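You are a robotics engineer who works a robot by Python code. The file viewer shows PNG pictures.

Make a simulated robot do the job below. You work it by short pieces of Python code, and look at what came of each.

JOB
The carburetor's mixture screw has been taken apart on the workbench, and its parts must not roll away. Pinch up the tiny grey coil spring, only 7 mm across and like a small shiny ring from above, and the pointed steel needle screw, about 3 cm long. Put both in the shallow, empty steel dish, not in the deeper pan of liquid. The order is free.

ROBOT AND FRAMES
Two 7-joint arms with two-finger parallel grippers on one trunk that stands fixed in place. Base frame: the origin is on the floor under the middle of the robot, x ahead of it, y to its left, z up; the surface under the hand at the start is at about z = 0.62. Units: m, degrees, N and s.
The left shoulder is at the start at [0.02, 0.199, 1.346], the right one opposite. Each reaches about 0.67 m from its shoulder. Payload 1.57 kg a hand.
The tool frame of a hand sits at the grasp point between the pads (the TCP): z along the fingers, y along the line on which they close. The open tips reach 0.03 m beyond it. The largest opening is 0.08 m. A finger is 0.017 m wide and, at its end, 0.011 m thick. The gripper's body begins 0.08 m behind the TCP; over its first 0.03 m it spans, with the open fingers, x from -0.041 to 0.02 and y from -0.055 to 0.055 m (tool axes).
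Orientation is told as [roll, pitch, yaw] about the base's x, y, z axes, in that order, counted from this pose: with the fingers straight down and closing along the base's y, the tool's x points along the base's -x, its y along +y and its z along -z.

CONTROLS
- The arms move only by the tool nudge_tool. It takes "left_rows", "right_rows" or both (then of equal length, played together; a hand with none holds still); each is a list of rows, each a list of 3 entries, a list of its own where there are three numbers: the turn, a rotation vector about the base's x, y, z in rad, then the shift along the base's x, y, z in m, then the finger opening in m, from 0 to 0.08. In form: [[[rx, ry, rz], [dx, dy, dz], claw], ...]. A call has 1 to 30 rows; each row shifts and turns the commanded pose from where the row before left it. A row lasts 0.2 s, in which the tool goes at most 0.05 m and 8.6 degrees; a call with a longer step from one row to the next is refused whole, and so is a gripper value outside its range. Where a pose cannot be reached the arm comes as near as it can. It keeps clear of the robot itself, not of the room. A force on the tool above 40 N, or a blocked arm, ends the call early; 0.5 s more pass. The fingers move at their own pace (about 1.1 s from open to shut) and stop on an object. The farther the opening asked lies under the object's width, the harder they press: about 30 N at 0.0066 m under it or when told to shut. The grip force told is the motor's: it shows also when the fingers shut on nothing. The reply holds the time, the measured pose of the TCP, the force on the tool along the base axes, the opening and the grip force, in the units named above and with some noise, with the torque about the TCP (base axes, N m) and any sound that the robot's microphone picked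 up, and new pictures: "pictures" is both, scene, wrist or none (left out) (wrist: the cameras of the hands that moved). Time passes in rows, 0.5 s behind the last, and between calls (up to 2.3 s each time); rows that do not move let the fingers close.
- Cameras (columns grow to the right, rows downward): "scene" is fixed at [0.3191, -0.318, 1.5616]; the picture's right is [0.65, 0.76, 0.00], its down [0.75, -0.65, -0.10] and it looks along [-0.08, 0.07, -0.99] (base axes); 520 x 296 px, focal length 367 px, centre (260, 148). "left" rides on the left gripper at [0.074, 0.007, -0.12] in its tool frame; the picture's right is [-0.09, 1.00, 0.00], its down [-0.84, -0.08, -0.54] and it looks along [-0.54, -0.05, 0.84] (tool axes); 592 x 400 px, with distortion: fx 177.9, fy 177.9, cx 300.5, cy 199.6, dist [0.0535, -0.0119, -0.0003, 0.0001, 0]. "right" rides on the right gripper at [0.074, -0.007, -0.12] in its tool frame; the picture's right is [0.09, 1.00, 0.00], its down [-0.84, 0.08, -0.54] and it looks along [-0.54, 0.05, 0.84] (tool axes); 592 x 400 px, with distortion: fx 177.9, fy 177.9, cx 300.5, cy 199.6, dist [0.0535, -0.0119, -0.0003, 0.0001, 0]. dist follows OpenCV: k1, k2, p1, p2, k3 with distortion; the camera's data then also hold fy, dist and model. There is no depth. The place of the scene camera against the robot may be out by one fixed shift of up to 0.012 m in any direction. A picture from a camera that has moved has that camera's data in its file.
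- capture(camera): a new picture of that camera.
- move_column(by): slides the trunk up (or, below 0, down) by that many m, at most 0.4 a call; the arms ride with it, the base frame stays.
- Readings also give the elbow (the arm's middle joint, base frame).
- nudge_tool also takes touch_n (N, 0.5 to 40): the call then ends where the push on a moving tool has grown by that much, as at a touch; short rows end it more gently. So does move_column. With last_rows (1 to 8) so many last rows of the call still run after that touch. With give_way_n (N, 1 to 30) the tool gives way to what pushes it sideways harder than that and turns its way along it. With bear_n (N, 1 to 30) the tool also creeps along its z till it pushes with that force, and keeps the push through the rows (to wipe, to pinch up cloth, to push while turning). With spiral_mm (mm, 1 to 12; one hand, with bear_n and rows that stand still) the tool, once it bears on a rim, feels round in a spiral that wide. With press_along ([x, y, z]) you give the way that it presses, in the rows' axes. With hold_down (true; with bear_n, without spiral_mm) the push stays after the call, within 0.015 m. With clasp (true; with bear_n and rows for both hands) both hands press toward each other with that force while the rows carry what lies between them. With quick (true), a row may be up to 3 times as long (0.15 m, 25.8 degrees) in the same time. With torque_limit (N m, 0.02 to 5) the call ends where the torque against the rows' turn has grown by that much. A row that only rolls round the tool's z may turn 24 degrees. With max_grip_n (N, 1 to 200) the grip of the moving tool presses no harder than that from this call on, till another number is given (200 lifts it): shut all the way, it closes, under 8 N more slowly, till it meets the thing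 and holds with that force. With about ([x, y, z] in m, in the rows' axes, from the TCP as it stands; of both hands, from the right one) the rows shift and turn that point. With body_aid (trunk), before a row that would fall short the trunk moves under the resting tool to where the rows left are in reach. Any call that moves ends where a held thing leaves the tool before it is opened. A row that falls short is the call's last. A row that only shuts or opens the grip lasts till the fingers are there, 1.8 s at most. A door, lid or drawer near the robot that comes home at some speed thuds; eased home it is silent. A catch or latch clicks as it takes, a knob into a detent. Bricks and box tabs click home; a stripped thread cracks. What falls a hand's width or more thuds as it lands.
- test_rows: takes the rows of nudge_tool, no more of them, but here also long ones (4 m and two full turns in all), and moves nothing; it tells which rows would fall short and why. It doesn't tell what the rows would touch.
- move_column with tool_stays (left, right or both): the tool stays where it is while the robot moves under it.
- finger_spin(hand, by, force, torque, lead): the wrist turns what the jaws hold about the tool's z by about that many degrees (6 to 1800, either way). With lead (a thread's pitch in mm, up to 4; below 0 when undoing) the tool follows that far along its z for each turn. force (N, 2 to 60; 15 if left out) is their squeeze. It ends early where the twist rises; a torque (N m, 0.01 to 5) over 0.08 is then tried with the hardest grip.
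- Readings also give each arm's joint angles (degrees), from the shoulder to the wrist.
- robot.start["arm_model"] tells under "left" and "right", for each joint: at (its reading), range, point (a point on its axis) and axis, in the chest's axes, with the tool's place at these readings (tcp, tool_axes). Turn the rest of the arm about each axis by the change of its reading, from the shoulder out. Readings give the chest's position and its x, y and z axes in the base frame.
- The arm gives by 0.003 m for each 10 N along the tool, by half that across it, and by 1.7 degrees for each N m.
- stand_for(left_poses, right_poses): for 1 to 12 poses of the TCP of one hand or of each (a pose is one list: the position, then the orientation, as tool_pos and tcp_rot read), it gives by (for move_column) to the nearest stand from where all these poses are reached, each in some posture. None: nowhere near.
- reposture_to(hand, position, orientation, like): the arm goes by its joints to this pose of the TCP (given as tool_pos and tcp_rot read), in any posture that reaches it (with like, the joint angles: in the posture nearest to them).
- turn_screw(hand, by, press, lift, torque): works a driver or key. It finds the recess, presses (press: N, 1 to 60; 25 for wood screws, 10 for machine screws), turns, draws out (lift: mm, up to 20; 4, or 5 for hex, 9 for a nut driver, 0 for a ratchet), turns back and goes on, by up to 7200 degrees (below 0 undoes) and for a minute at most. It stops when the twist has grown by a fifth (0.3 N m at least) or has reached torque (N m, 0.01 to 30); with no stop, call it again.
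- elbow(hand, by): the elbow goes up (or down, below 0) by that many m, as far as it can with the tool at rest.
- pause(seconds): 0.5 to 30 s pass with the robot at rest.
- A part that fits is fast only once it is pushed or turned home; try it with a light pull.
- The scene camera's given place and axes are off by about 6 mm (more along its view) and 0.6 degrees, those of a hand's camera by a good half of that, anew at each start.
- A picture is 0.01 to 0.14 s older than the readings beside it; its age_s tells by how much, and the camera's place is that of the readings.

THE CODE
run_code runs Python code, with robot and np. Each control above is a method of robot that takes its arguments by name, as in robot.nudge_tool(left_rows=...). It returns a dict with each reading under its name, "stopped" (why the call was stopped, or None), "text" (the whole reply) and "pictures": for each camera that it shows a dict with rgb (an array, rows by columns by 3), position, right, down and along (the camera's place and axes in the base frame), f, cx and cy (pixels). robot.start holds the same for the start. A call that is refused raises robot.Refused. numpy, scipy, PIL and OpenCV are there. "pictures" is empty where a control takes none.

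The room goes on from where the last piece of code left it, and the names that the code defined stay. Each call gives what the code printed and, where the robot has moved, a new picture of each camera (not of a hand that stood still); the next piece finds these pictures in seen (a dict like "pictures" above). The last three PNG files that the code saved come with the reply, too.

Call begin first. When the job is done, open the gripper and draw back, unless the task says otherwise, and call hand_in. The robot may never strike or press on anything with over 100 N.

Request:
begin()

```text
The code runs in /workdir/runs/start0.
time: 0.0
left_tool_pos: [0.2419, -0.0011, 0.9731]
left_tcp_rot: [0.0, 0.0, 0.0]
left_force: [-0.7, -0.4, 0.6]
left_ft_torque: [-0.02, -0.03, -0.02]
left_opening: 0.08
left_finger_force: 0.0
left_joint angles: [12.2, -8.2, -42.8, 98.7, 2.6, -113.2, 44.4]
left_elbow: [0.089, 0.1458, 1.1215]
right_tool_pos: [0.2115, -0.2771, 0.9316]
right_tcp_rot: [0.0, 0.1, 0.1]
right_force: [-0.4, 0.4, 0.6]
right_ft_torque: [0.03, 0.0, 0.01]
right_opening: 0.0802
right_finger_force: 0.0
right_joint angles: [-10.1, 48.4, -18.1, 115.3, 40.3, -85.6, 30.4]
right_elbow: [0.017, -0.3704, 1.1787]
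trunk travel left (down, up): [-0.721, 0.519]
chest position: [-0.0002, -0.0003, 1.3464]
chest axes: [[1.0, 0.0, 0.0], [0.0, 1.0, 0.0], [0.0, 0.0, 1.0]]
at 0 s; pictures: scene, right, left
```

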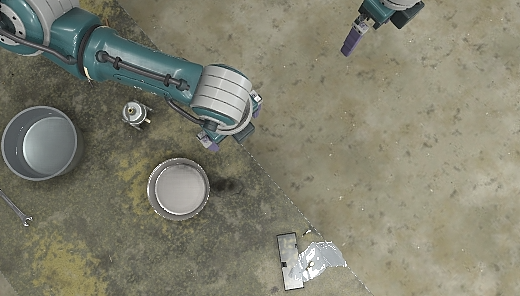

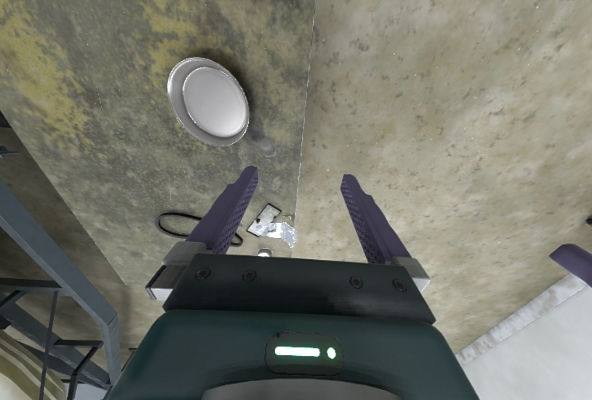

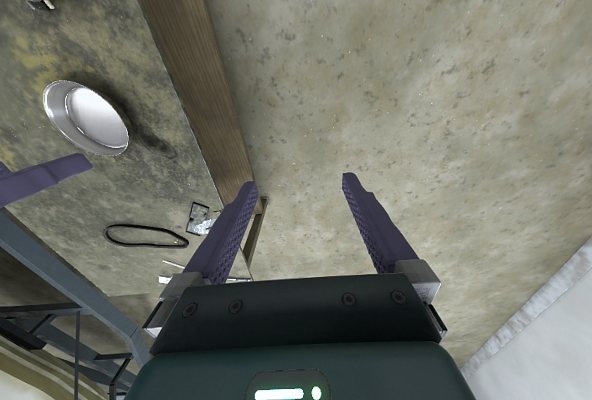

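```python
import numpy as np, cv2
from PIL import Image
S=robot.start
print(S.keys())
for k,p in S['pictures'].items():
    print(k,{a:(b if a!='rgb' else b.shape) for a,b in p.items()})
print(S['arm_model'])
def save(p,name,box=None,s=3):
    im=p['rgb'] if isinstance(p,dict) else p
    if box is not None:
        im=im[box[1]:box[3],box[0]:box[2]]
    im=cv2.resize(np.ascontiguousarray(im),None,fx=s,fy=s,interpolation=cv2.INTER_CUBIC)
    Image.fromarray(im).save(name)
save(S['pictures']['scene'],'a.png',s=3)
save(S['pictures']['right'],'b.png',s=2.5)
```

```text
dict_keys(['stopped', 'text', 'time', 'left_tool_pos', 'left_tcp_rot', 'left_force', 'left_ft_torque', 'left_opening', 'left_finger_force', 'left_joint angles', 'left_elbow', 'right_tool_pos', 'right_tcp_rot', 'right_force', 'right_ft_torque', 'right_opening', 'right_finger_force', 'right_joint angles', 'right_elbow', 'trunk travel left (down, up)', 'chest position', 'chest axes', 'pictures', 'arm_model'])
scene {'position': array([ 0.3191, -0.318 ,  1.5616]), 'right': array([0.6546, 0.756 , 0.    ]), 'down': array([ 0.7519, -0.651 , -0.1042]), 'along': array([-0.0787,  0.0682, -0.9946]), 'f': 367.0, 'cx': 260.0, 'cy': 148.0, 'age_s': 0.054, 'rgb': (296, 520, 3)}
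right {'position': array([ 0.1386, -0.2825,  1.0529]), 'right': array([-9.440e-02,  9.955e-01,  7.000e-04]), 'down': array([0.8366, 0.079 , 0.5421]), 'along': array([ 0.5395,  0.0518, -0.8403]), 'f': 177.9, 'cx': 300.5, 'cy': 199.6, 'fy': 177.9, 'dist': array([ 0.0535, -0.0119, -0.0003,  0.0001,  0.    ]), 'model': 'radial', 'age_s': 0.045, 'rgb': (400, 592, 3)}
left {'position': array([0.1679, 0.0066, 1.0936]), 'right': array([9.380e-02, 9.955e-01, 2.000e-04]), 'down': array([ 0.8371, -0.079 ,  0.5412]), 'along': array([ 0.5388, -0.0506, -0.8409]), 'f': 177.9, 'cx': 300.5, 'cy': 199.6, 'fy': 177.9, 'dist': array([ 0.0535, -0.0119, -0.0003,  0.0001,  0.    ]), 'model': 'radial', 'age_s': 0.035, 'rgb': (400, 592, 3)}
{'left': {'at': [12.21, -8.18, -42.79, 98.75, 2.6, -113.19, 44.39], 'range': [[-66.0, 170.0], [-23.0, 147.0], [-147.0, 147.0], [2.0, 144.0], [-164.0, 164.0], [-115.0, 115.0], [-172.0, 172.0]], 'point': [[0.02, 0.1378, 0.0], [0.02, 0.1989, 0.0], [0.035, 0.1887, -0.0694], [0.0883, 0.1473, -0.2249], [0.1429, 0.0955, -0.2211], [0.2415, -0.001, -0.162], [0.2415, -0.001, -0.217]], 'axis': [[0.0, -1.0, 0.0], [0.9774, 0.0, 0.2114], [-0.2093, 0.1422, 0.9675], [-0.6861, -0.7264, -0.0416], [-0.6569, 0.643, -0.3938], [-0.6995, -0.7146, 0.0001], [0.0001, 0.0001, 1.0]], 'slides': [False, False, False, False, False, False, False], 'tcp': [0.2415, -0.001, -0.372], 'tool_axes': [[-1.0, 0.0001, 0.0001], [0.0001, 1.0, -0.0001], [-0.0001, -0.0001, -1.0]]}, 'right': {'at': [-10.09, 48.41, -18.06, 115.31, 40.33, -85.57, 30.41], 'range': [[-66.0, 170.0], [-23.0, 147.0], [-147.0, 147.0], [2.0, 144.0], [-164.0, 164.0], [-115.0, 115.0], [-172.0, 172.0]], 'point': [[0.02, -0.1378, 0.0], [0.02, -0.1989, 0.0], [0.0117, -0.2526, -0.0469], [0.0156, -0.3725, -0.1667], [0.0836, -0.3521, -0.192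], [0.2126, -0.2762, -0.2037], [0.2126, -0.2762, -0.2587]], 'axis': [[0.0, -1.0, 0.0], [-0.9845, 0.0, 0.1752], [-0.1163, -0.7479, -0.6535], [0.4298, -0.6311, 0.6458], [0.8592, 0.5058, -0.0775], [0.5074, -0.8617, 0.0006], [0.0, -0.0007, -1.0]], 'slides': [False, False, False, False, False, False, False], 'tcp': [0.2126, -0.2763, -0.4137], 'tool_axes': [[-1.0, -0.0014, 0.0], [-0.0014, 1.0, -0.0007], [0.0, -0.0007, -1.0]]}}
at 0 s; pictures: a.png, b.png
```

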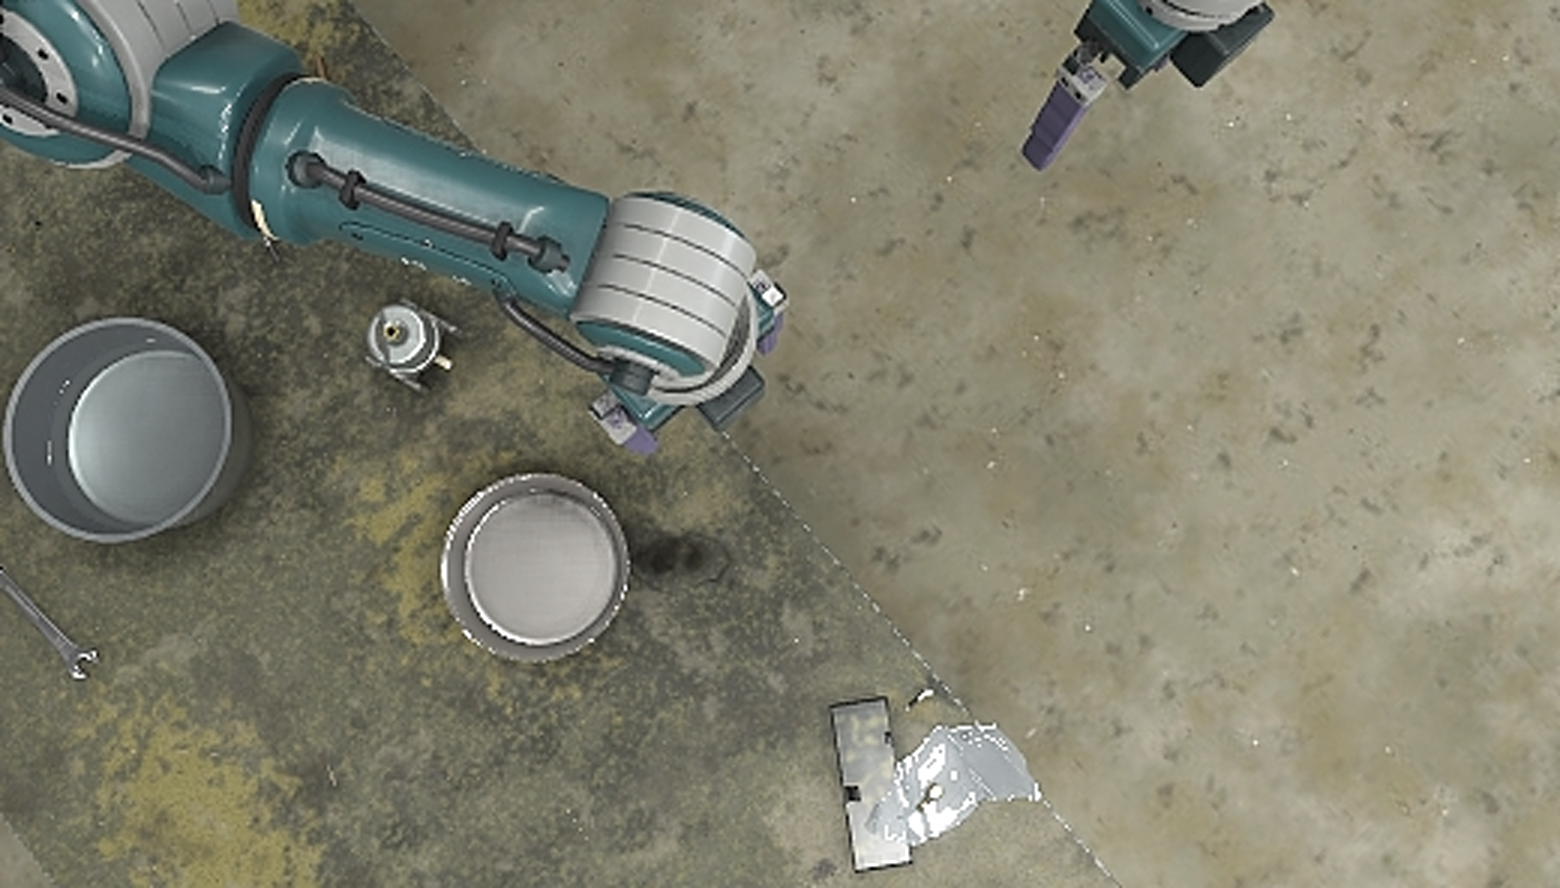

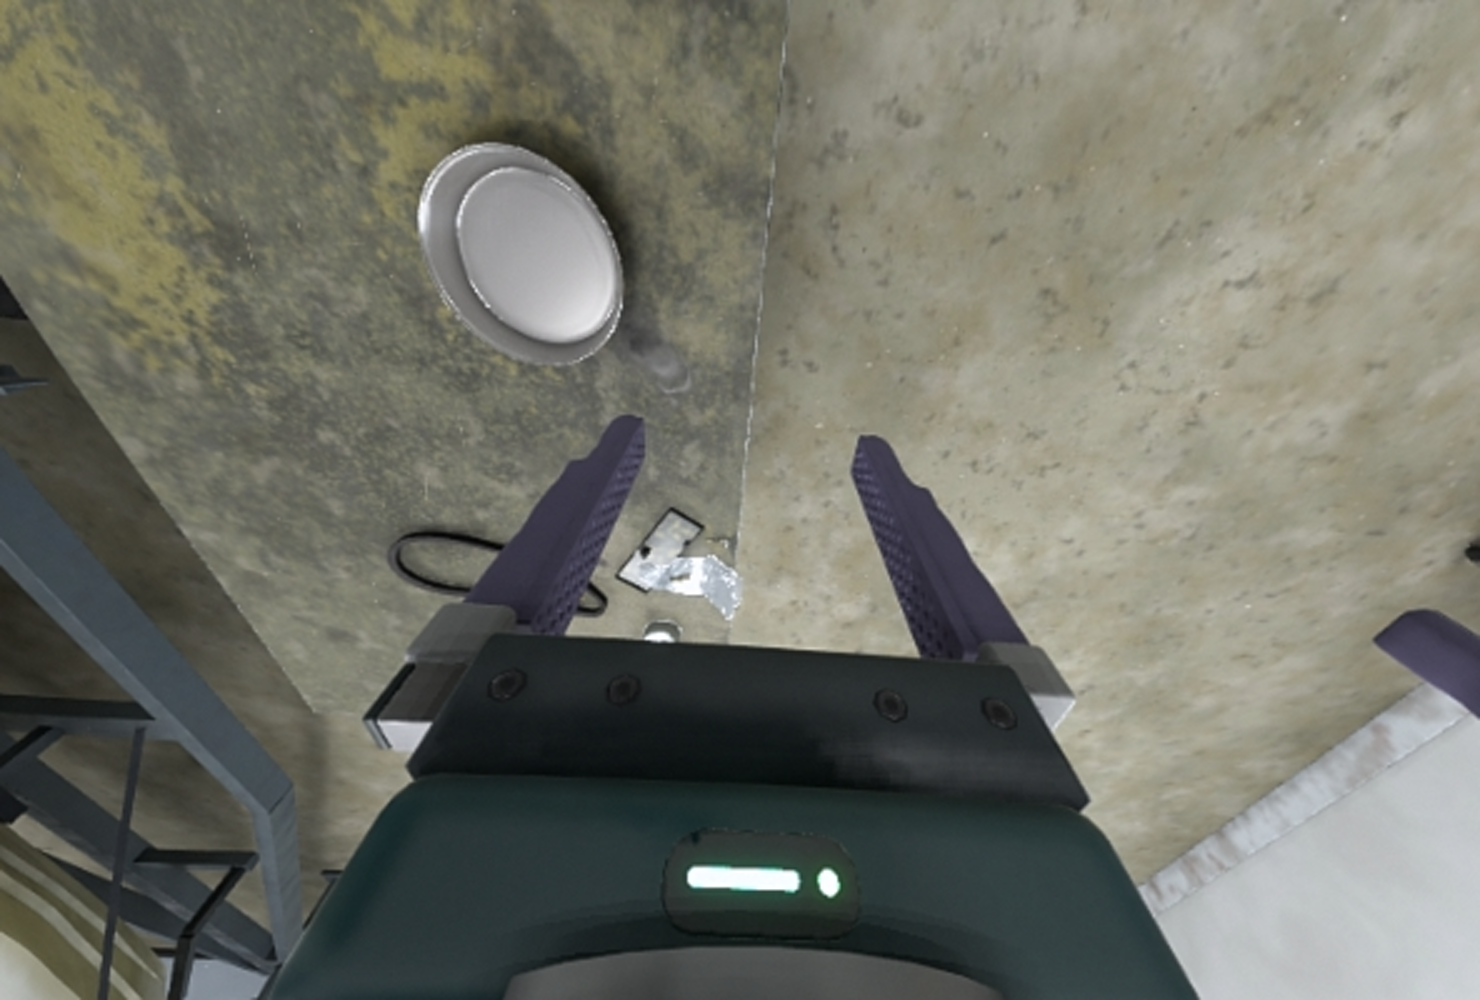

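```python
from scipy.spatial.transform import Rotation as Rot
def ray(p,u,v):
    if 'dist' in p:
        K=np.array([[p['f'],0,p['cx']],[0,p.get('fy',p['f']),p['cy']],[0,0,1]])
        x,y=cv2.undistortPointsIter(np.array([[[u,v]]],float),K,np.array(p['dist']),None,None,(3,100,1e-9))[0,0]
    else:
        x=(u-p['cx'])/p['f']; y=(v-p['cy'])/p['f']
    d=np.array(p['along'])+x*np.array(p['right'])+y*np.array(p['down'])
    return np.array(p['position']),d/np.linalg.norm(d)
def onz(p,u,v,z):
    o,d=ray(p,u,v); return o+d*(z-o[2])/d[2]
def proj(p,X):
    X=np.atleast_2d(X)-np.array(p['position'])
    c=np.stack([X@p['right'],X@p['down'],X@p['along']],1)
    x=c[:,0]/c[:,2]; y=c[:,1]/c[:,2]
    if 'dist' in p:
        k1,k2,p1,p2,k3=p['dist']; r2=x*x+y*y
        f=1+k1*r2+k2*r2**2+k3*r2**3
        x,y=x*f+2*p1*x*y+p2*(r2+2*x*x), y*f+p1*(r2+2*y*y)+2*p2*x*y
    return np.stack([p['cx']+p['f']*x,p['cy']+p.get('fy',p['f'])*y],1)
def tri(obs):
    A=np.zeros((3,3));b=np.zeros(3)
    for p,u,v in obs:
        o,d=ray(p,u,v); M=np.eye(3)-np.outer(d,d); A+=M; b+=M@o
    X=np.linalg.solve(A,b)
    return X,[np.round(proj(p,X)[0]-[u,v],1) for p,u,v in obs]
np.set_printoptions(precision=4,suppress=True)
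sc=S['pictures']['scene']
for n,(u,v) in dict(dish=(180,189),carb=(135,115),pan=(50,146),wrench=(27,221),edge1=(240,143),edge2=(370,294),edge0=(118,0),far=(10,280),brass=(88,75)).items():
    print(n,onz(sc,u,v,0.62))
print(tri([(sc,180.5,189.5),(S['pictures']['right'],215,101.5),(S['pictures']['left'],96,118)]))
```

```text
dish [ 0.1905 -0.4764  0.62  ]
carb [-0.0338 -0.443   0.62  ]
pan [-0.1141 -0.6598  0.62  ]
wrench [-0.0006 -0.82    0.62  ]
edge1 [ 0.201 -0.284  0.62 ]
edge2 [ 0.6977 -0.2855  0.62  ]
edge0 [-0.3088 -0.2802  0.62  ]
far [ 0.0872 -0.9392  0.62  ]
brass [-0.1982 -0.4694  0.62  ]
(array([ 0.1939, -0.4678,  0.6249]), [array([ 2.6, -1.7]), array([-5.7,  1.8]), array([ 1.1, -2.6])])
at 0 s; pictures: none, as the robot has not moved
```

```python
R0=np.array([[-1,0,0],[0,1,0],[0,0,-1.]])
def Rof(rpy): return Rot.from_euler('xyz',rpy,degrees=True).as_matrix()
last=dict(S)
def pose(r=None):
    r=r or last
    return np.array(r['right_tool_pos']),np.array(r['right_tcp_rot'])
def mkrows(pos,rpy,claw,step=0.03,astep=7,frm=None,tail=0):
    p0,r0=frm if frm is not None else pose()
    d=np.array(pos,float)-p0
    rv=Rot.from_matrix(Rof(rpy)@Rof(r0).T).as_rotvec()
    n=int(max(1,np.ceil(np.linalg.norm(d)/step),np.ceil(np.degrees(np.linalg.norm(rv))/astep)))
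    rows=[[list(map(float,rv/n)),list(map(float,d/n)),float(claw)] for i in range(n)]
    rows+=[[[0,0,0],[0,0,0],float(claw)]]*tail
    return rows
def show(r):
    print({k:r.get(k) for k in ['time','stopped','right_tool_pos','right_tcp_rot','right_force','right_opening','right_finger_force','right_joint angles','right_elbow','chest position']})
    for l in r['text'].split('\n'):
        if 'sound' in l.lower() or 'short' in l.lower() or 'heard' in l.lower(): print('  >>',l)
def go(pos,rpy,claw,step=0.03,astep=7,tail=1,quiet=False,**kw):
    global last
    rows=mkrows(pos,rpy,claw,step,astep,tail=tail)
    while rows:
        r=robot.nudge_tool(right_rows=rows[:30],**kw); rows=rows[30:]
        last=r
        if r['stopped']: break
    if not quiet: show(r)
    return r
print(robot.test_rows(right_rows=mkrows([0.05,-0.38,0.90],[0,0,-90],0.08))['text'])
print(robot.test_rows(right_rows=mkrows([0.05,-0.38,0.90],[0,0,-90],0.08)+[[[0,0,0],[0,0,-0.25],0.08]])['text'])
print(robot.stand_for(right_poses=[[0.19,-0.47,0.65,0,0,-90],[0.05,-0.38,0.64,0,0,-90],[-0.1,-0.38,0.64,0,0,-90]])['text'])
```

```text
every row is in reach
right hand would fall short: row 14 (row 14: the arm is stretched; short by 0.058 m and 0.0 degrees; the last pose is in reach with the trunk moved by -0.1 m; with body_aid the robot looks for a place from which the rows are in reach)
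by: -0.3
at 0 s; pictures: scene
```

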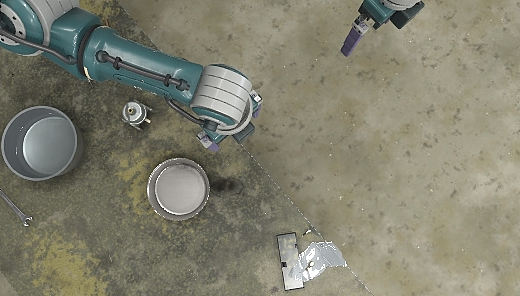

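```python
r=go([0.05,-0.36,0.88],[0,0,-90],0.08)
p=robot.capture(camera='right')['pictures']['right']
save(p,'a.png',s=2.5)
```

```text
{'time': 3.0, 'stopped': None, 'right_tool_pos': [0.0519, -0.3596, 0.8801], 'right_tcp_rot': [-0.3, -0.3, -90.2], 'right_force': [0.3, -0.1, 0.2], 'right_opening': 0.0802, 'right_finger_force': 0.1, 'right_joint angles': [-52.9, 24.9, 22.0, 111.3, 35.4, -66.4, 80.0], 'right_elbow': [-0.1352, -0.3092, 1.2011], 'chest position': [-0.0002, -0.0002, 1.3464]}
at 3 s; pictures: scene, right, a.png
```

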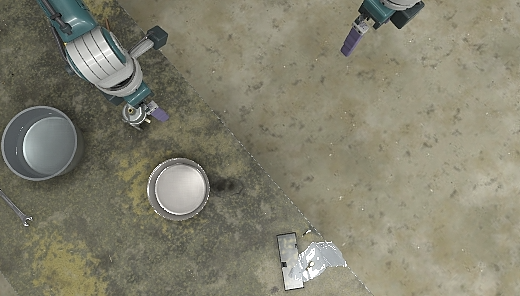

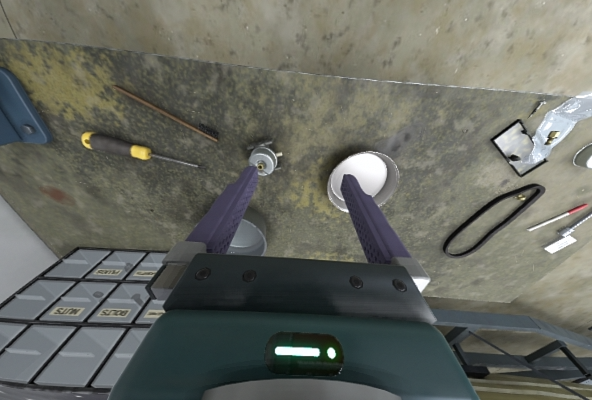

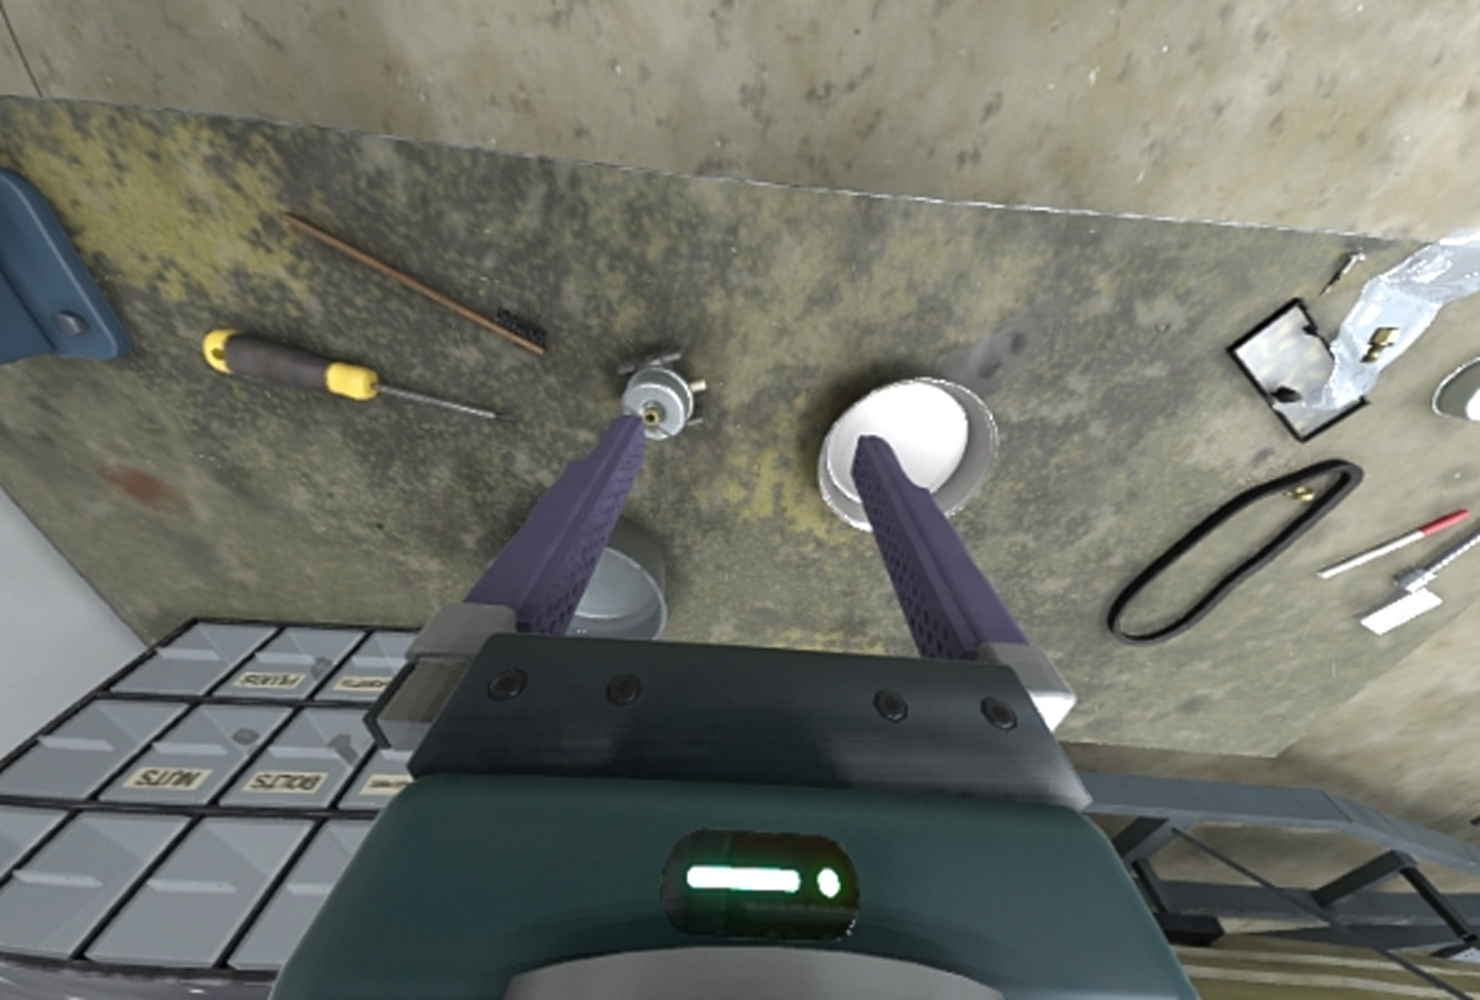

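```python
print(onz(p,465,131,0.62),onz(p,537,109,0.62))
print(onz(sc,307,232,0.62),onz(sc,265,213,0.62))
save(p,'a.png',(420,80,592,220),8)
save(seen['scene'],'b.png',(220,160,370,296),8)
```

```text
[ 0.3751 -0.3404  0.62  ] [ 0.48   -0.2944  0.62  ]
[ 0.483  -0.3032  0.62  ] [ 0.378  -0.3522  0.62  ]
at 3 s; pictures: a.png, b.png
```

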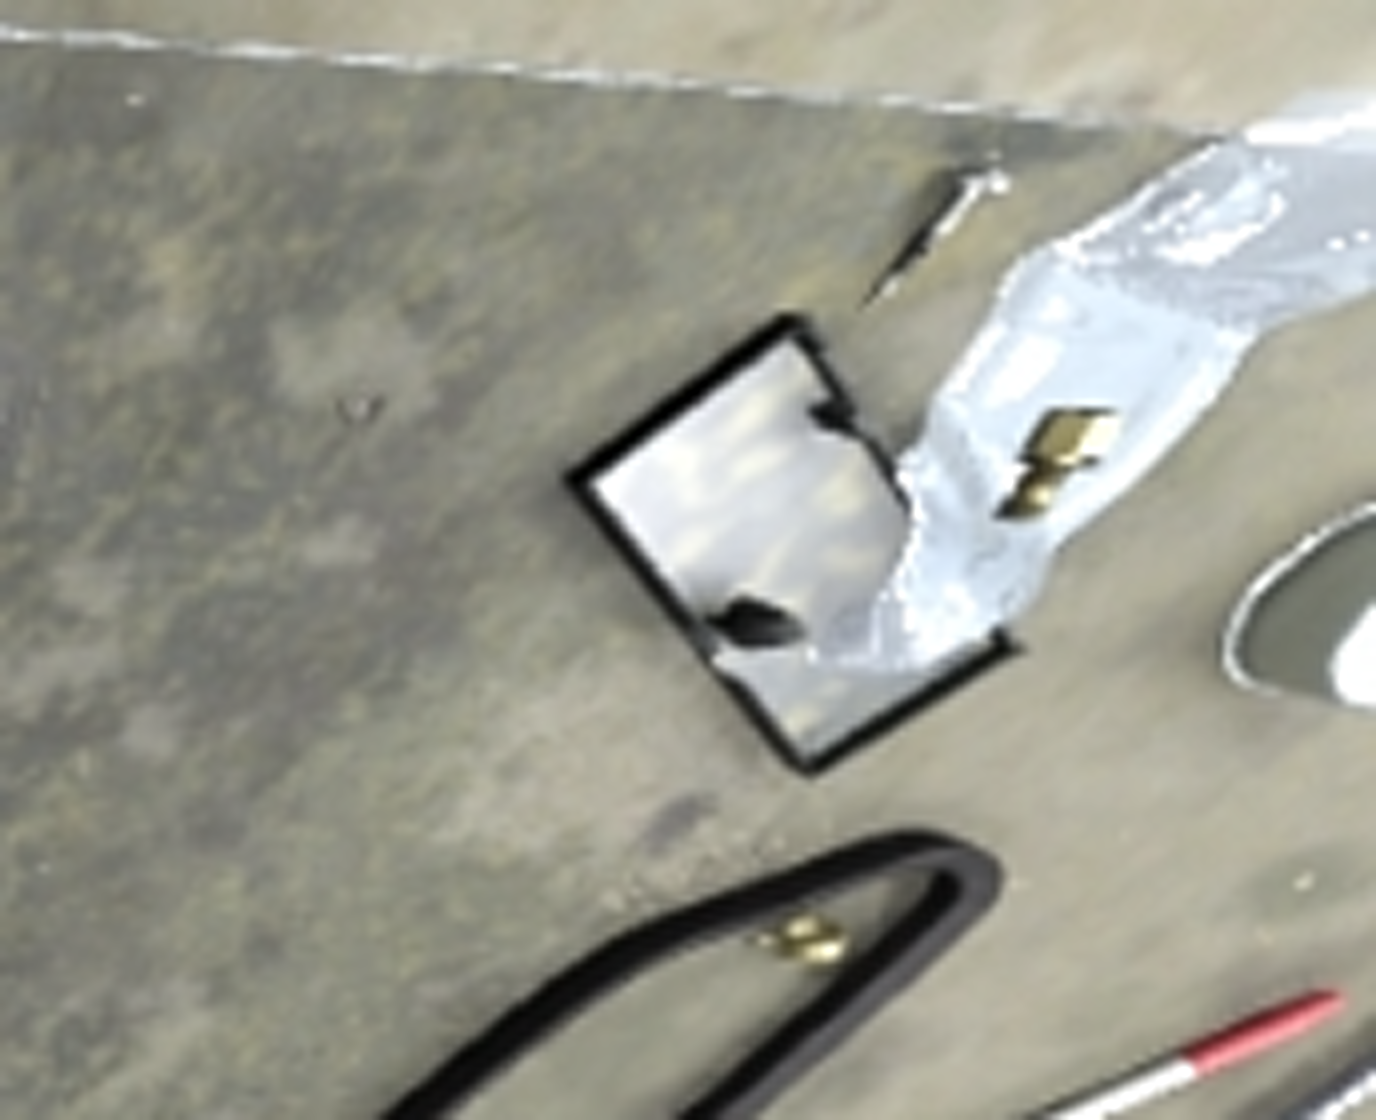

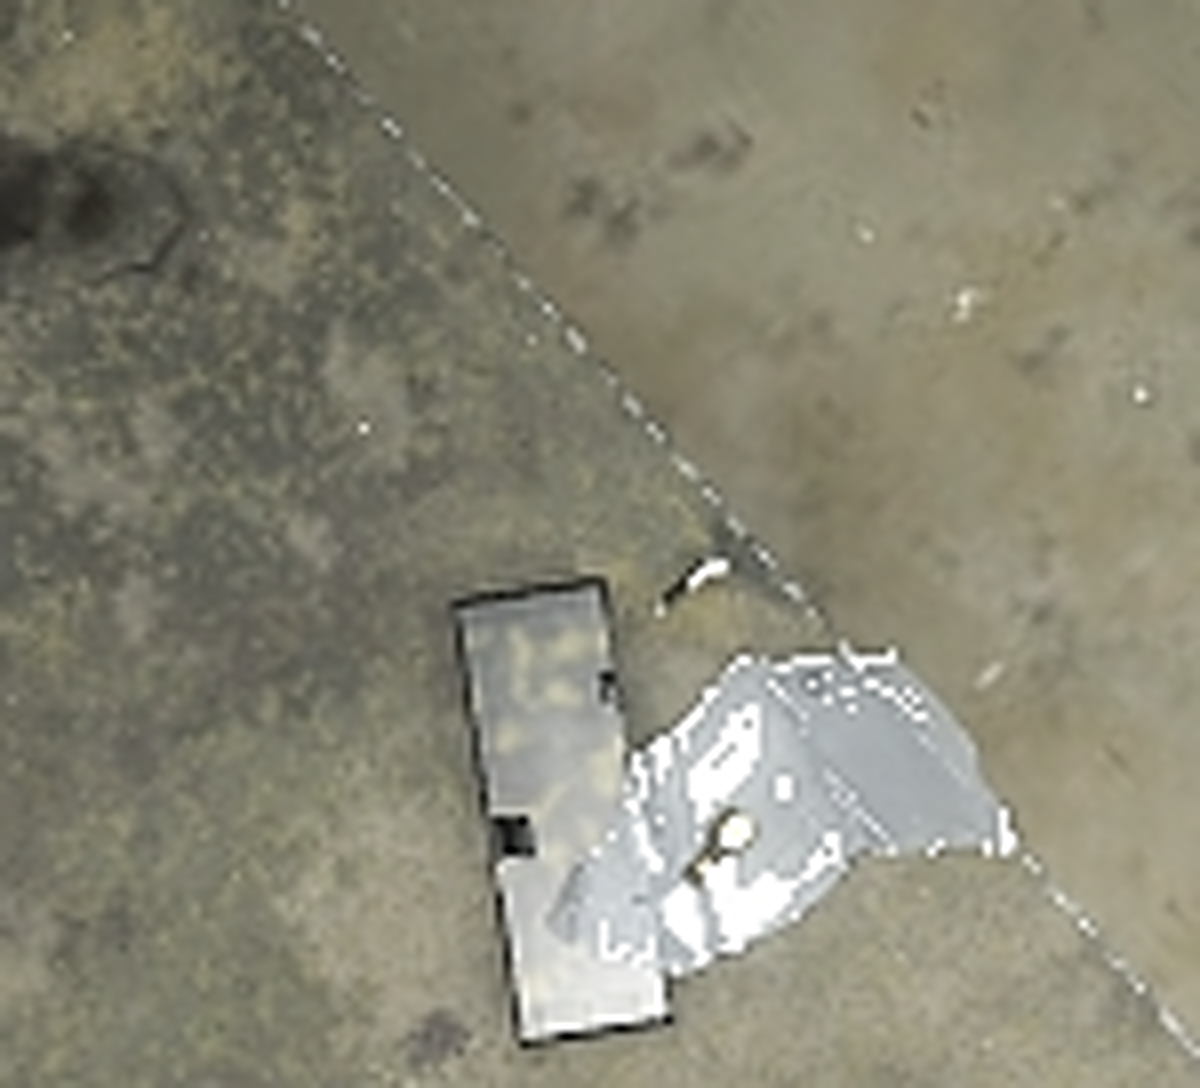

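```python
print(robot.stand_for(right_poses=[[0.19,-0.47,0.65,0,0,-90],[0.376,-0.345,0.64,0,0,-90],[0.48,-0.30,0.64,0,0,-90]])['text'])
print(robot.test_rows(right_rows=mkrows([0.38,-0.33,0.95],[0,0,-90],0.08))['text'])
r=go([0.38,-0.33,0.95],[0,0,-90],0.08)
```

```text
by: None
every row is in reach
{'time': 6.0, 'stopped': None, 'right_tool_pos': [0.3792, -0.33, 0.9487], 'right_tcp_rot': [0.5, 0.2, -89.6], 'right_force': [-0.8, -0.2, 0.7], 'right_opening': 0.0802, 'right_finger_force': 0.1, 'right_joint angles': [32.6, 25.9, -9.5, 60.1, 27.1, -91.3, 84.4], 'right_elbow': [0.1593, -0.3025, 1.1735], 'chest position': [-0.0011, 0.0006, 1.3441]}
at 6 s; pictures: scene, right
```

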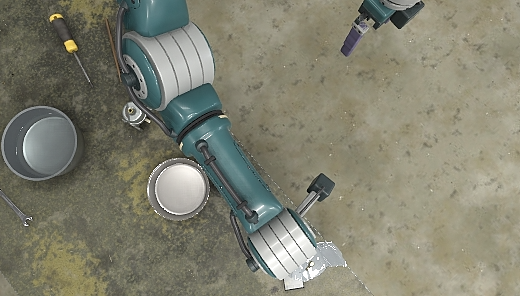

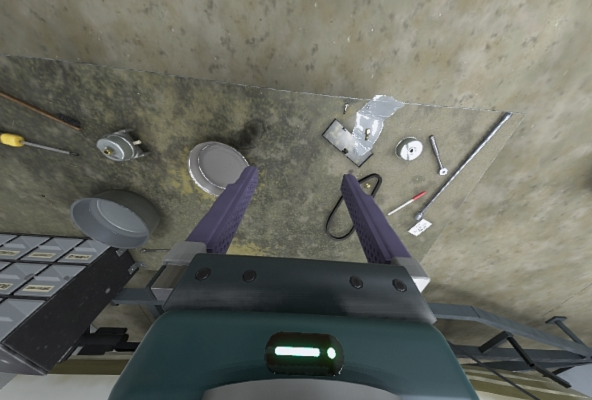

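```python
for ps in ([0.19,-0.47,0.65,0,0,-90],[0.376,-0.345,0.65,0,0,-90],[0.48,-0.30,0.65,0,0,-90],[0.48,-0.30,0.65,0,-4,-90],[0.48,-0.30,0.65,4,0,-90],[0.48,-0.30,0.65,-4,0,-90],[0.48,-0.30,0.65,7,0,-90],[0.48,-0.30,0.65,-7,0,-90],[0.48,-0.30,0.65,10,0,-90],[0.48,-0.30,0.65,-10,0,-90]):
    print(ps,robot.stand_for(right_poses=[ps])['text'], (Rof(ps[3:])@R0)[:,2])
r=robot.move_column(by=-0.22); last=r; show(r); print(r['text'])
p1=robot.capture(camera='right')['pictures']['right']
save(p1,'a.png',(200,60,500,260),5)
```

```text
[0.19, -0.47, 0.65, 0, 0, -90] by: -0.3 [ 0.  0. -1.]
[0.376, -0.345, 0.65, 0, 0, -90] by: -0.5 [ 0.  0. -1.]
[0.48, -0.3, 0.65, 0, 0, -90] by: None [ 0.  0. -1.]
[0.48, -0.3, 0.65, 0, -4, -90] by: None [ 0.     -0.0698 -0.9976]
[0.48, -0.3, 0.65, 4, 0, -90] by: None [ 0.0698  0.     -0.9976]
[0.48, -0.3, 0.65, -4, 0, -90] by: None [-0.0698 -0.     -0.9976]
[0.48, -0.3, 0.65, 7, 0, -90] by: None [ 0.1219  0.     -0.9925]
[0.48, -0.3, 0.65, -7, 0, -90] by: None [-0.1219 -0.     -0.9925]
[0.48, -0.3, 0.65, 10, 0, -90] by: -0.5 [ 0.1736  0.     -0.9848]
[0.48, -0.3, 0.65, -10, 0, -90] by: None [-0.1736 -0.     -0.9848]
{'time': 9.3, 'stopped': None, 'right_tool_pos': [0.3802, -0.3315, 0.7297], 'right_tcp_rot': [0.5, 0.1, -89.7], 'right_force': [-0.3, -0.4, -0.8], 'right_opening': 0.0802, 'right_finger_force': 0.0, 'right_joint angles': [32.7, 26.3, -10.5, 59.6, 27.9, -90.6, 84.8], 'right_elbow': [0.1602, -0.3009, 0.9593], 'chest position': [0.0012, 0.001, 1.1267]}
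time: 9.3
left_tool_pos: [0.2432, -0.0009, 0.7539]
left_tcp_rot: [0.0, 0.0, 0.0]
left_force: [0.1, 0.3, -0.1]
left_ft_torque: [-0.01, -0.02, -0.02]
left_opening: 0.08
left_finger_force: 0.1
left_joint angles: [12.2, -8.2, -42.8, 98.5, 2.6, -112.9, 44.4]
left_elbow: [0.0871, 0.1463, 0.9016]
right_tool_pos: [0.3802, -0.3315, 0.7297]
right_tcp_rot: [0.5, 0.1, -89.7]
right_force: [-0.3, -0.4, -0.8]
right_ft_torque: [0.01, -0.01, 0.02]
right_opening: 0.0802
right_finger_force: 0.0
right_joint angles: [32.7, 26.3, -10.5, 59.6, 27.9, -90.6, 84.8]
right_elbow: [0.1602, -0.3009, 0.9593]
trunk travel left (down, up): [-0.501, 0.739]
chest position: [0.0012, 0.001, 1.1267]
chest axes: [[1.0, 0.0, 0.0], [0.0, 1.0, 0.0], [0.0, 0.0, 1.0]]
at 9 s; pictures: scene, right, left, a.png
```

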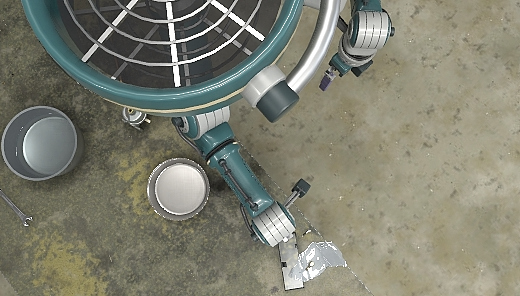

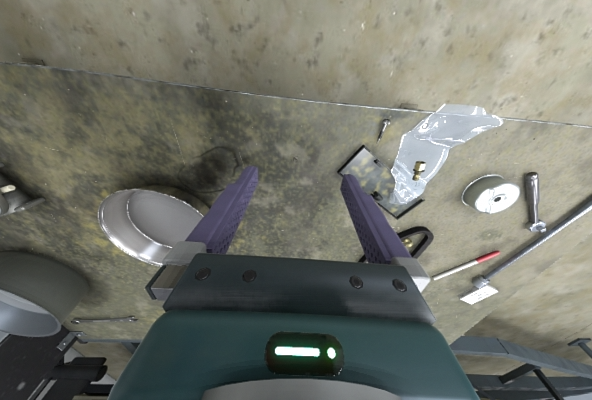

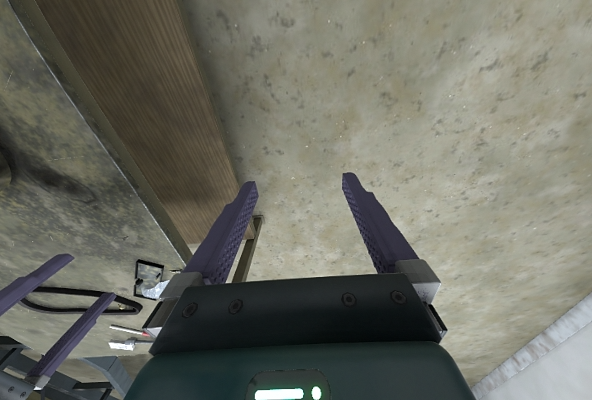

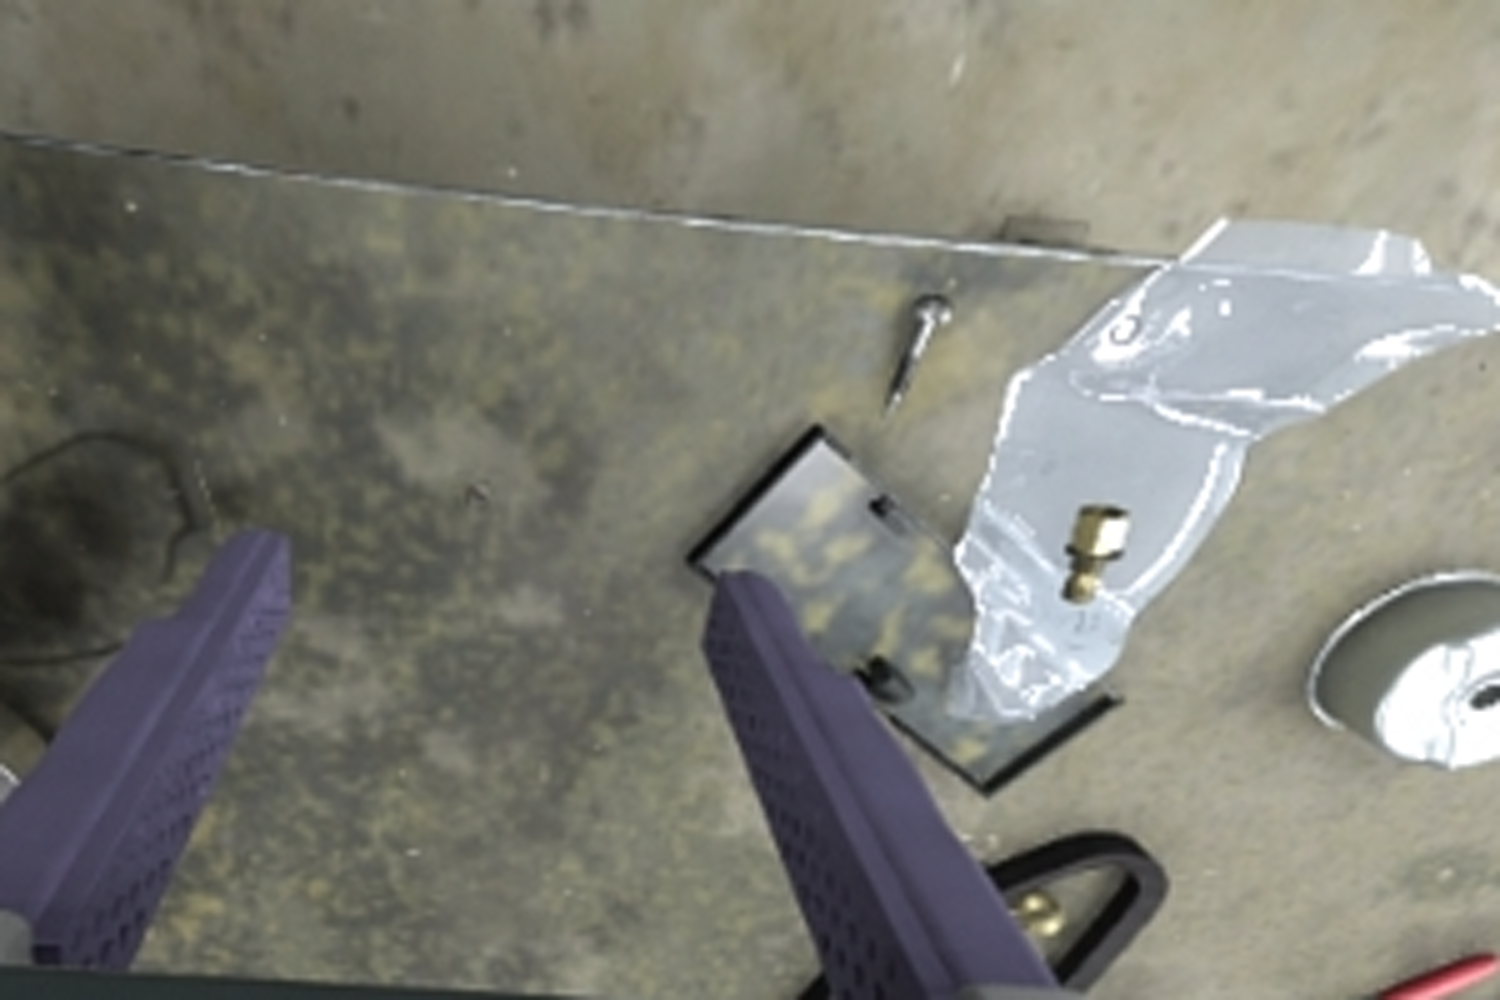

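```python
def snap(n=4):
    ps=[robot.capture(camera='right')['pictures']['right'] for i in range(n)]
    q=dict(ps[-1])
    q['rgb']=np.mean([a['rgb'].astype(float) for a in ps],0).round().astype(np.uint8)
    for k in ['position','right','down','along']: q[k]=np.mean([a[k] for a in ps],0)
    return q
print(tri([(p,465.1,131),(p1,295.5,158.5)]))
print(onz(p1,295.5,158.5,0.62),onz(p1,386.5,121.5,0.62),onz(p1,377.3,143,0.62),onz(p1,425,126,0.62))
r=robot.move_column(by=-0.05); last=r; show(r)
p2=snap()
uv=proj(p2,[0.376,-0.343,0.62])[0]; print(uv)
u,v=uv.astype(int)
save(p2,'a.png',(u-40,v-30,u+40,v+30),14)
save(p2,'b.png',(220,60,520,260),5)
```

```text
(array([ 0.3766, -0.3401,  0.6182]), [array([ 0. , -0.3]), array([0.1, 0.4])])
[ 0.3764 -0.3389  0.62  ] [ 0.4803 -0.284   0.62  ] [ 0.4781 -0.3092  0.62  ] [ 0.5275 -0.2851  0.62  ]
{'time': 10.5, 'stopped': None, 'right_tool_pos': [0.3802, -0.3298, 0.6798], 'right_tcp_rot': [0.6, 0.1, -89.7], 'right_force': [0.0, -0.5, -0.3], 'right_opening': 0.0802, 'right_finger_force': 0.1, 'right_joint angles': [32.6, 26.3, -10.3, 60.2, 27.8, -91.0, 84.9], 'right_elbow': [0.1585, -0.2987, 0.9073], 'chest position': [0.0006, 0.0002, 1.075]}
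[295.4175 175.2572]
at 11 s; pictures: scene, right, left, a.png, b.png
```

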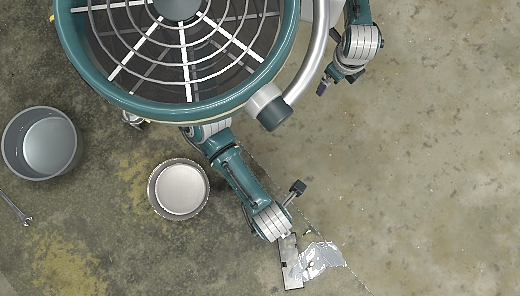

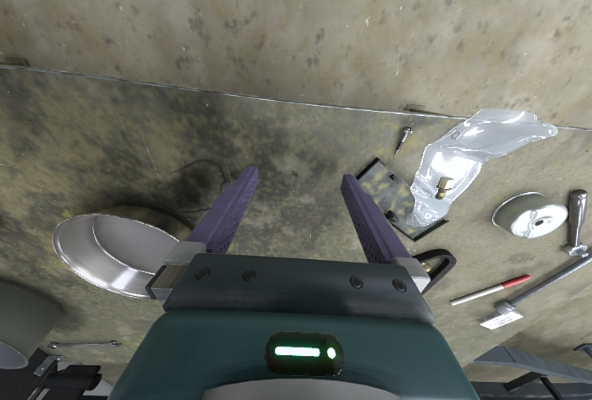

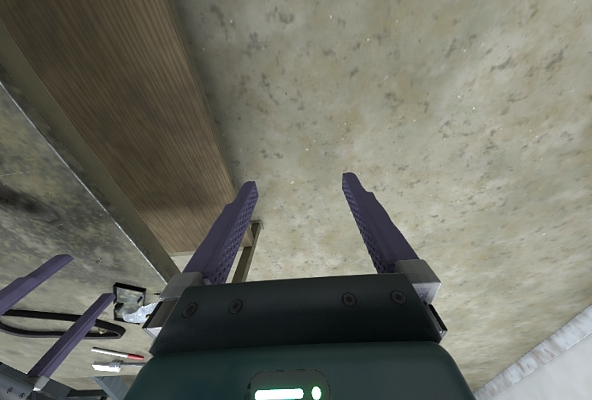

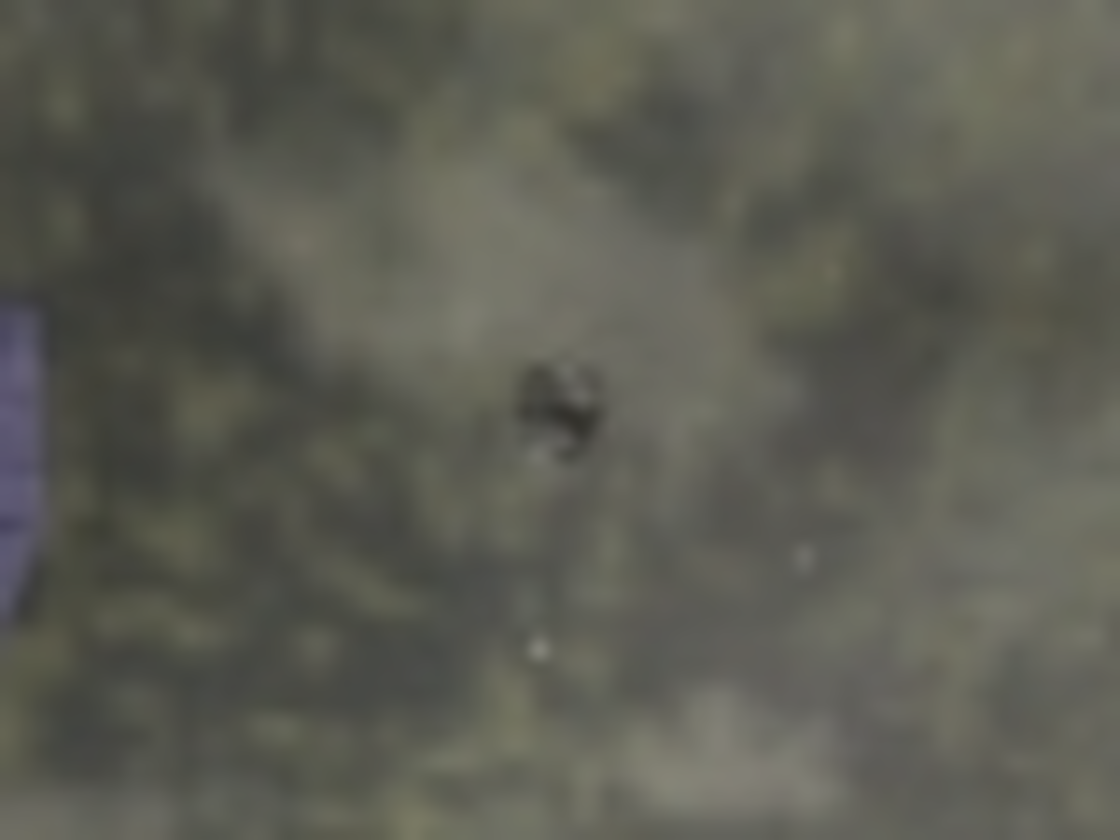

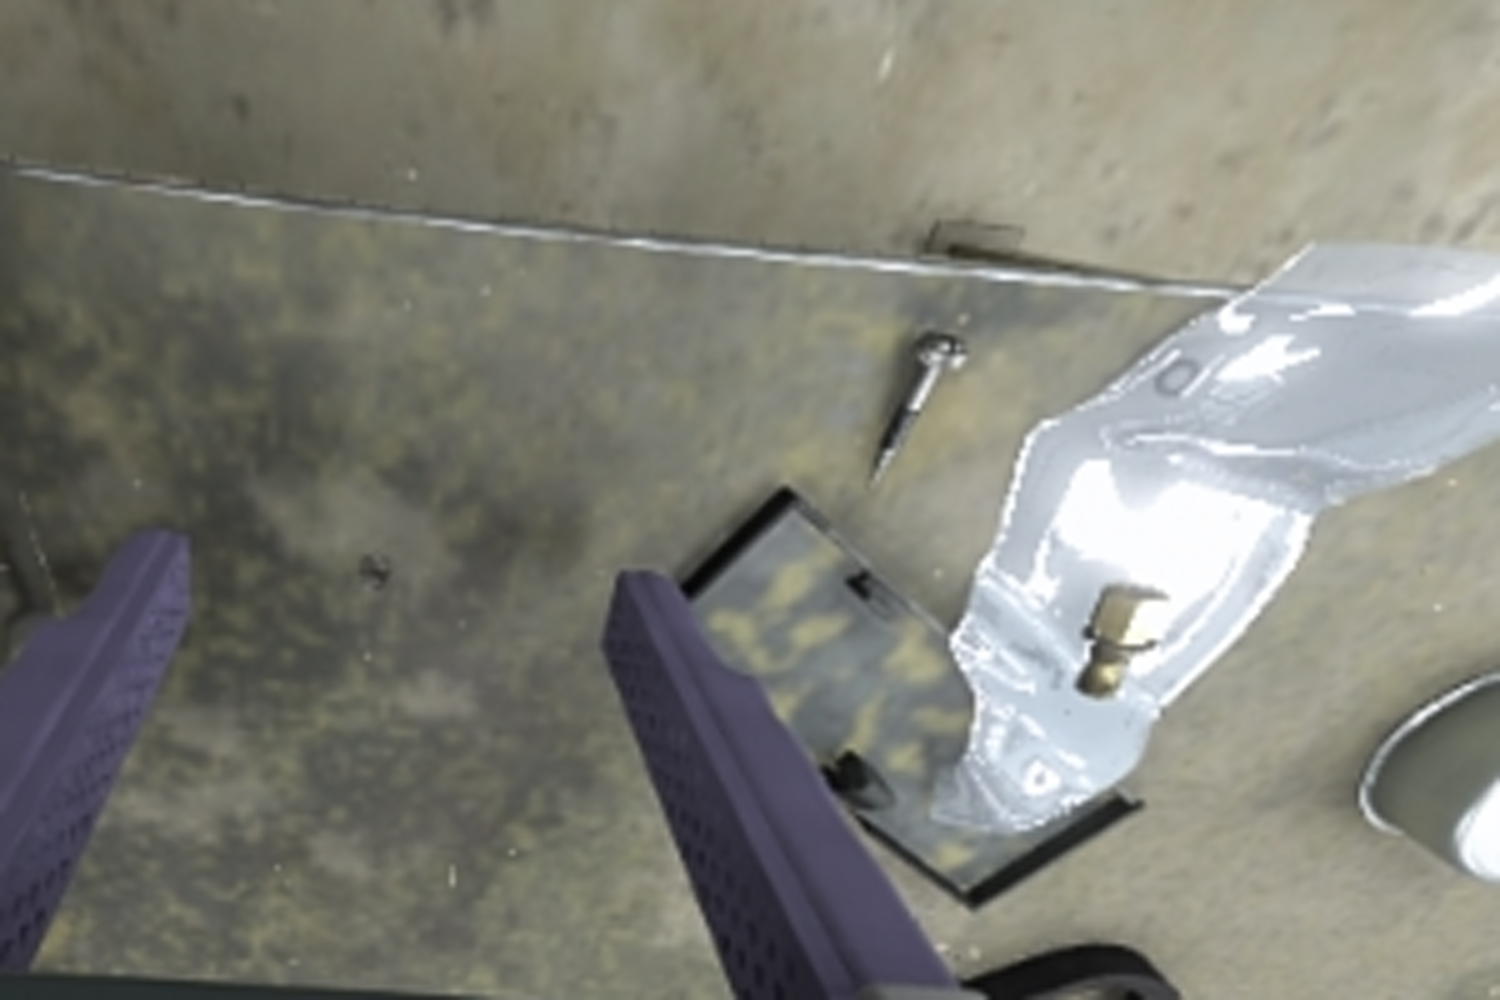

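```python
r=go([0.376,-0.34,0.72],[0,0,-90],0.08)
r=robot.move_column(by=-0.13,tool_stays='right'); last=r; show(r)
print(robot.test_rows(right_rows=mkrows([0.376,-0.42,0.675],[0,-35,-90],0.08))['text'])
```

```text
{'time': 11.4, 'stopped': None, 'right_tool_pos': [0.3738, -0.3401, 0.7192], 'right_tcp_rot': [-0.2, 0.1, -90.1], 'right_force': [-0.3, 0.5, 0.7], 'right_opening': 0.0802, 'right_finger_force': 0.0, 'right_joint angles': [32.8, 29.4, -8.2, 68.3, 29.6, -100.2, 86.3], 'right_elbow': [0.1569, -0.3148, 0.9134], 'chest position': [0.0004, 0.0003, 1.075]}
{'time': 14.1, 'stopped': None, 'right_tool_pos': [0.3742, -0.3404, 0.7196], 'right_tcp_rot': [-0.3, 0.1, -90.1], 'right_force': [-0.1, -0.7, 1.1], 'right_opening': 0.0802, 'right_finger_force': 0.0, 'right_joint angles': [49.5, 45.1, -24.5, 81.1, 54.3, -115.3, 101.5], 'right_elbow': [0.1703, -0.36, 0.8492], 'chest position': [0.0004, 0.0007, 0.9467]}
every row is in reach
at 14 s; pictures: scene, right, left
```

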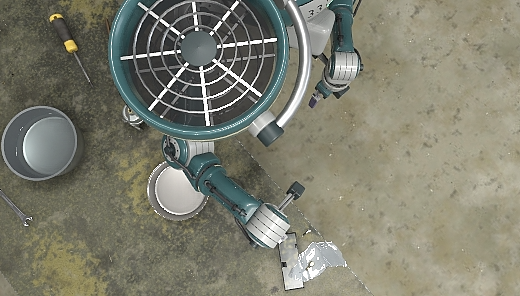

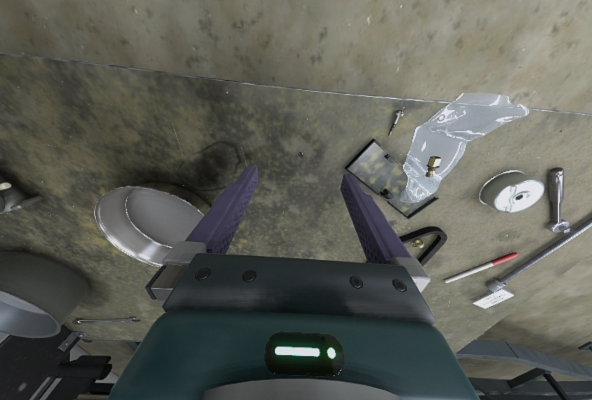

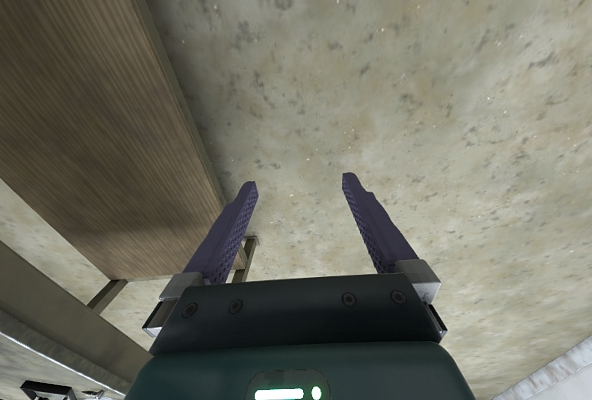

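```python
r=go([0.376,-0.415,0.675],[0,-35,-90],0.04,step=0.015,astep=4,tail=3)
p3=snap()
uv=proj(p3,[0.376,-0.341,0.62])[0]; print(uv,p3['position'])
u,v=uv.astype(int)
save(p3,'a.png',(u-40,max(0,v-30),u+40,v+30),14)
save(p3,'b.png',(220,0,592,220),4)
```

```text
{'time': 16.6, 'stopped': None, 'right_tool_pos': [0.3769, -0.414, 0.6741], 'right_tcp_rot': [-0.1, -35.4, -89.9], 'right_force': [0.1, 0.4, -0.1], 'right_opening': 0.04, 'right_finger_force': 0.1, 'right_joint angles': [49.5, 47.4, -49.7, 81.6, 29.5, -106.5, 107.7], 'right_elbow': [0.1663, -0.3631, 0.8404], 'chest position': [0.0004, 0.0007, 0.9464]}
[313.4922  38.7383] [ 0.3711 -0.2854  0.7303]
at 17 s; pictures: scene, right, a.png, b.png
```

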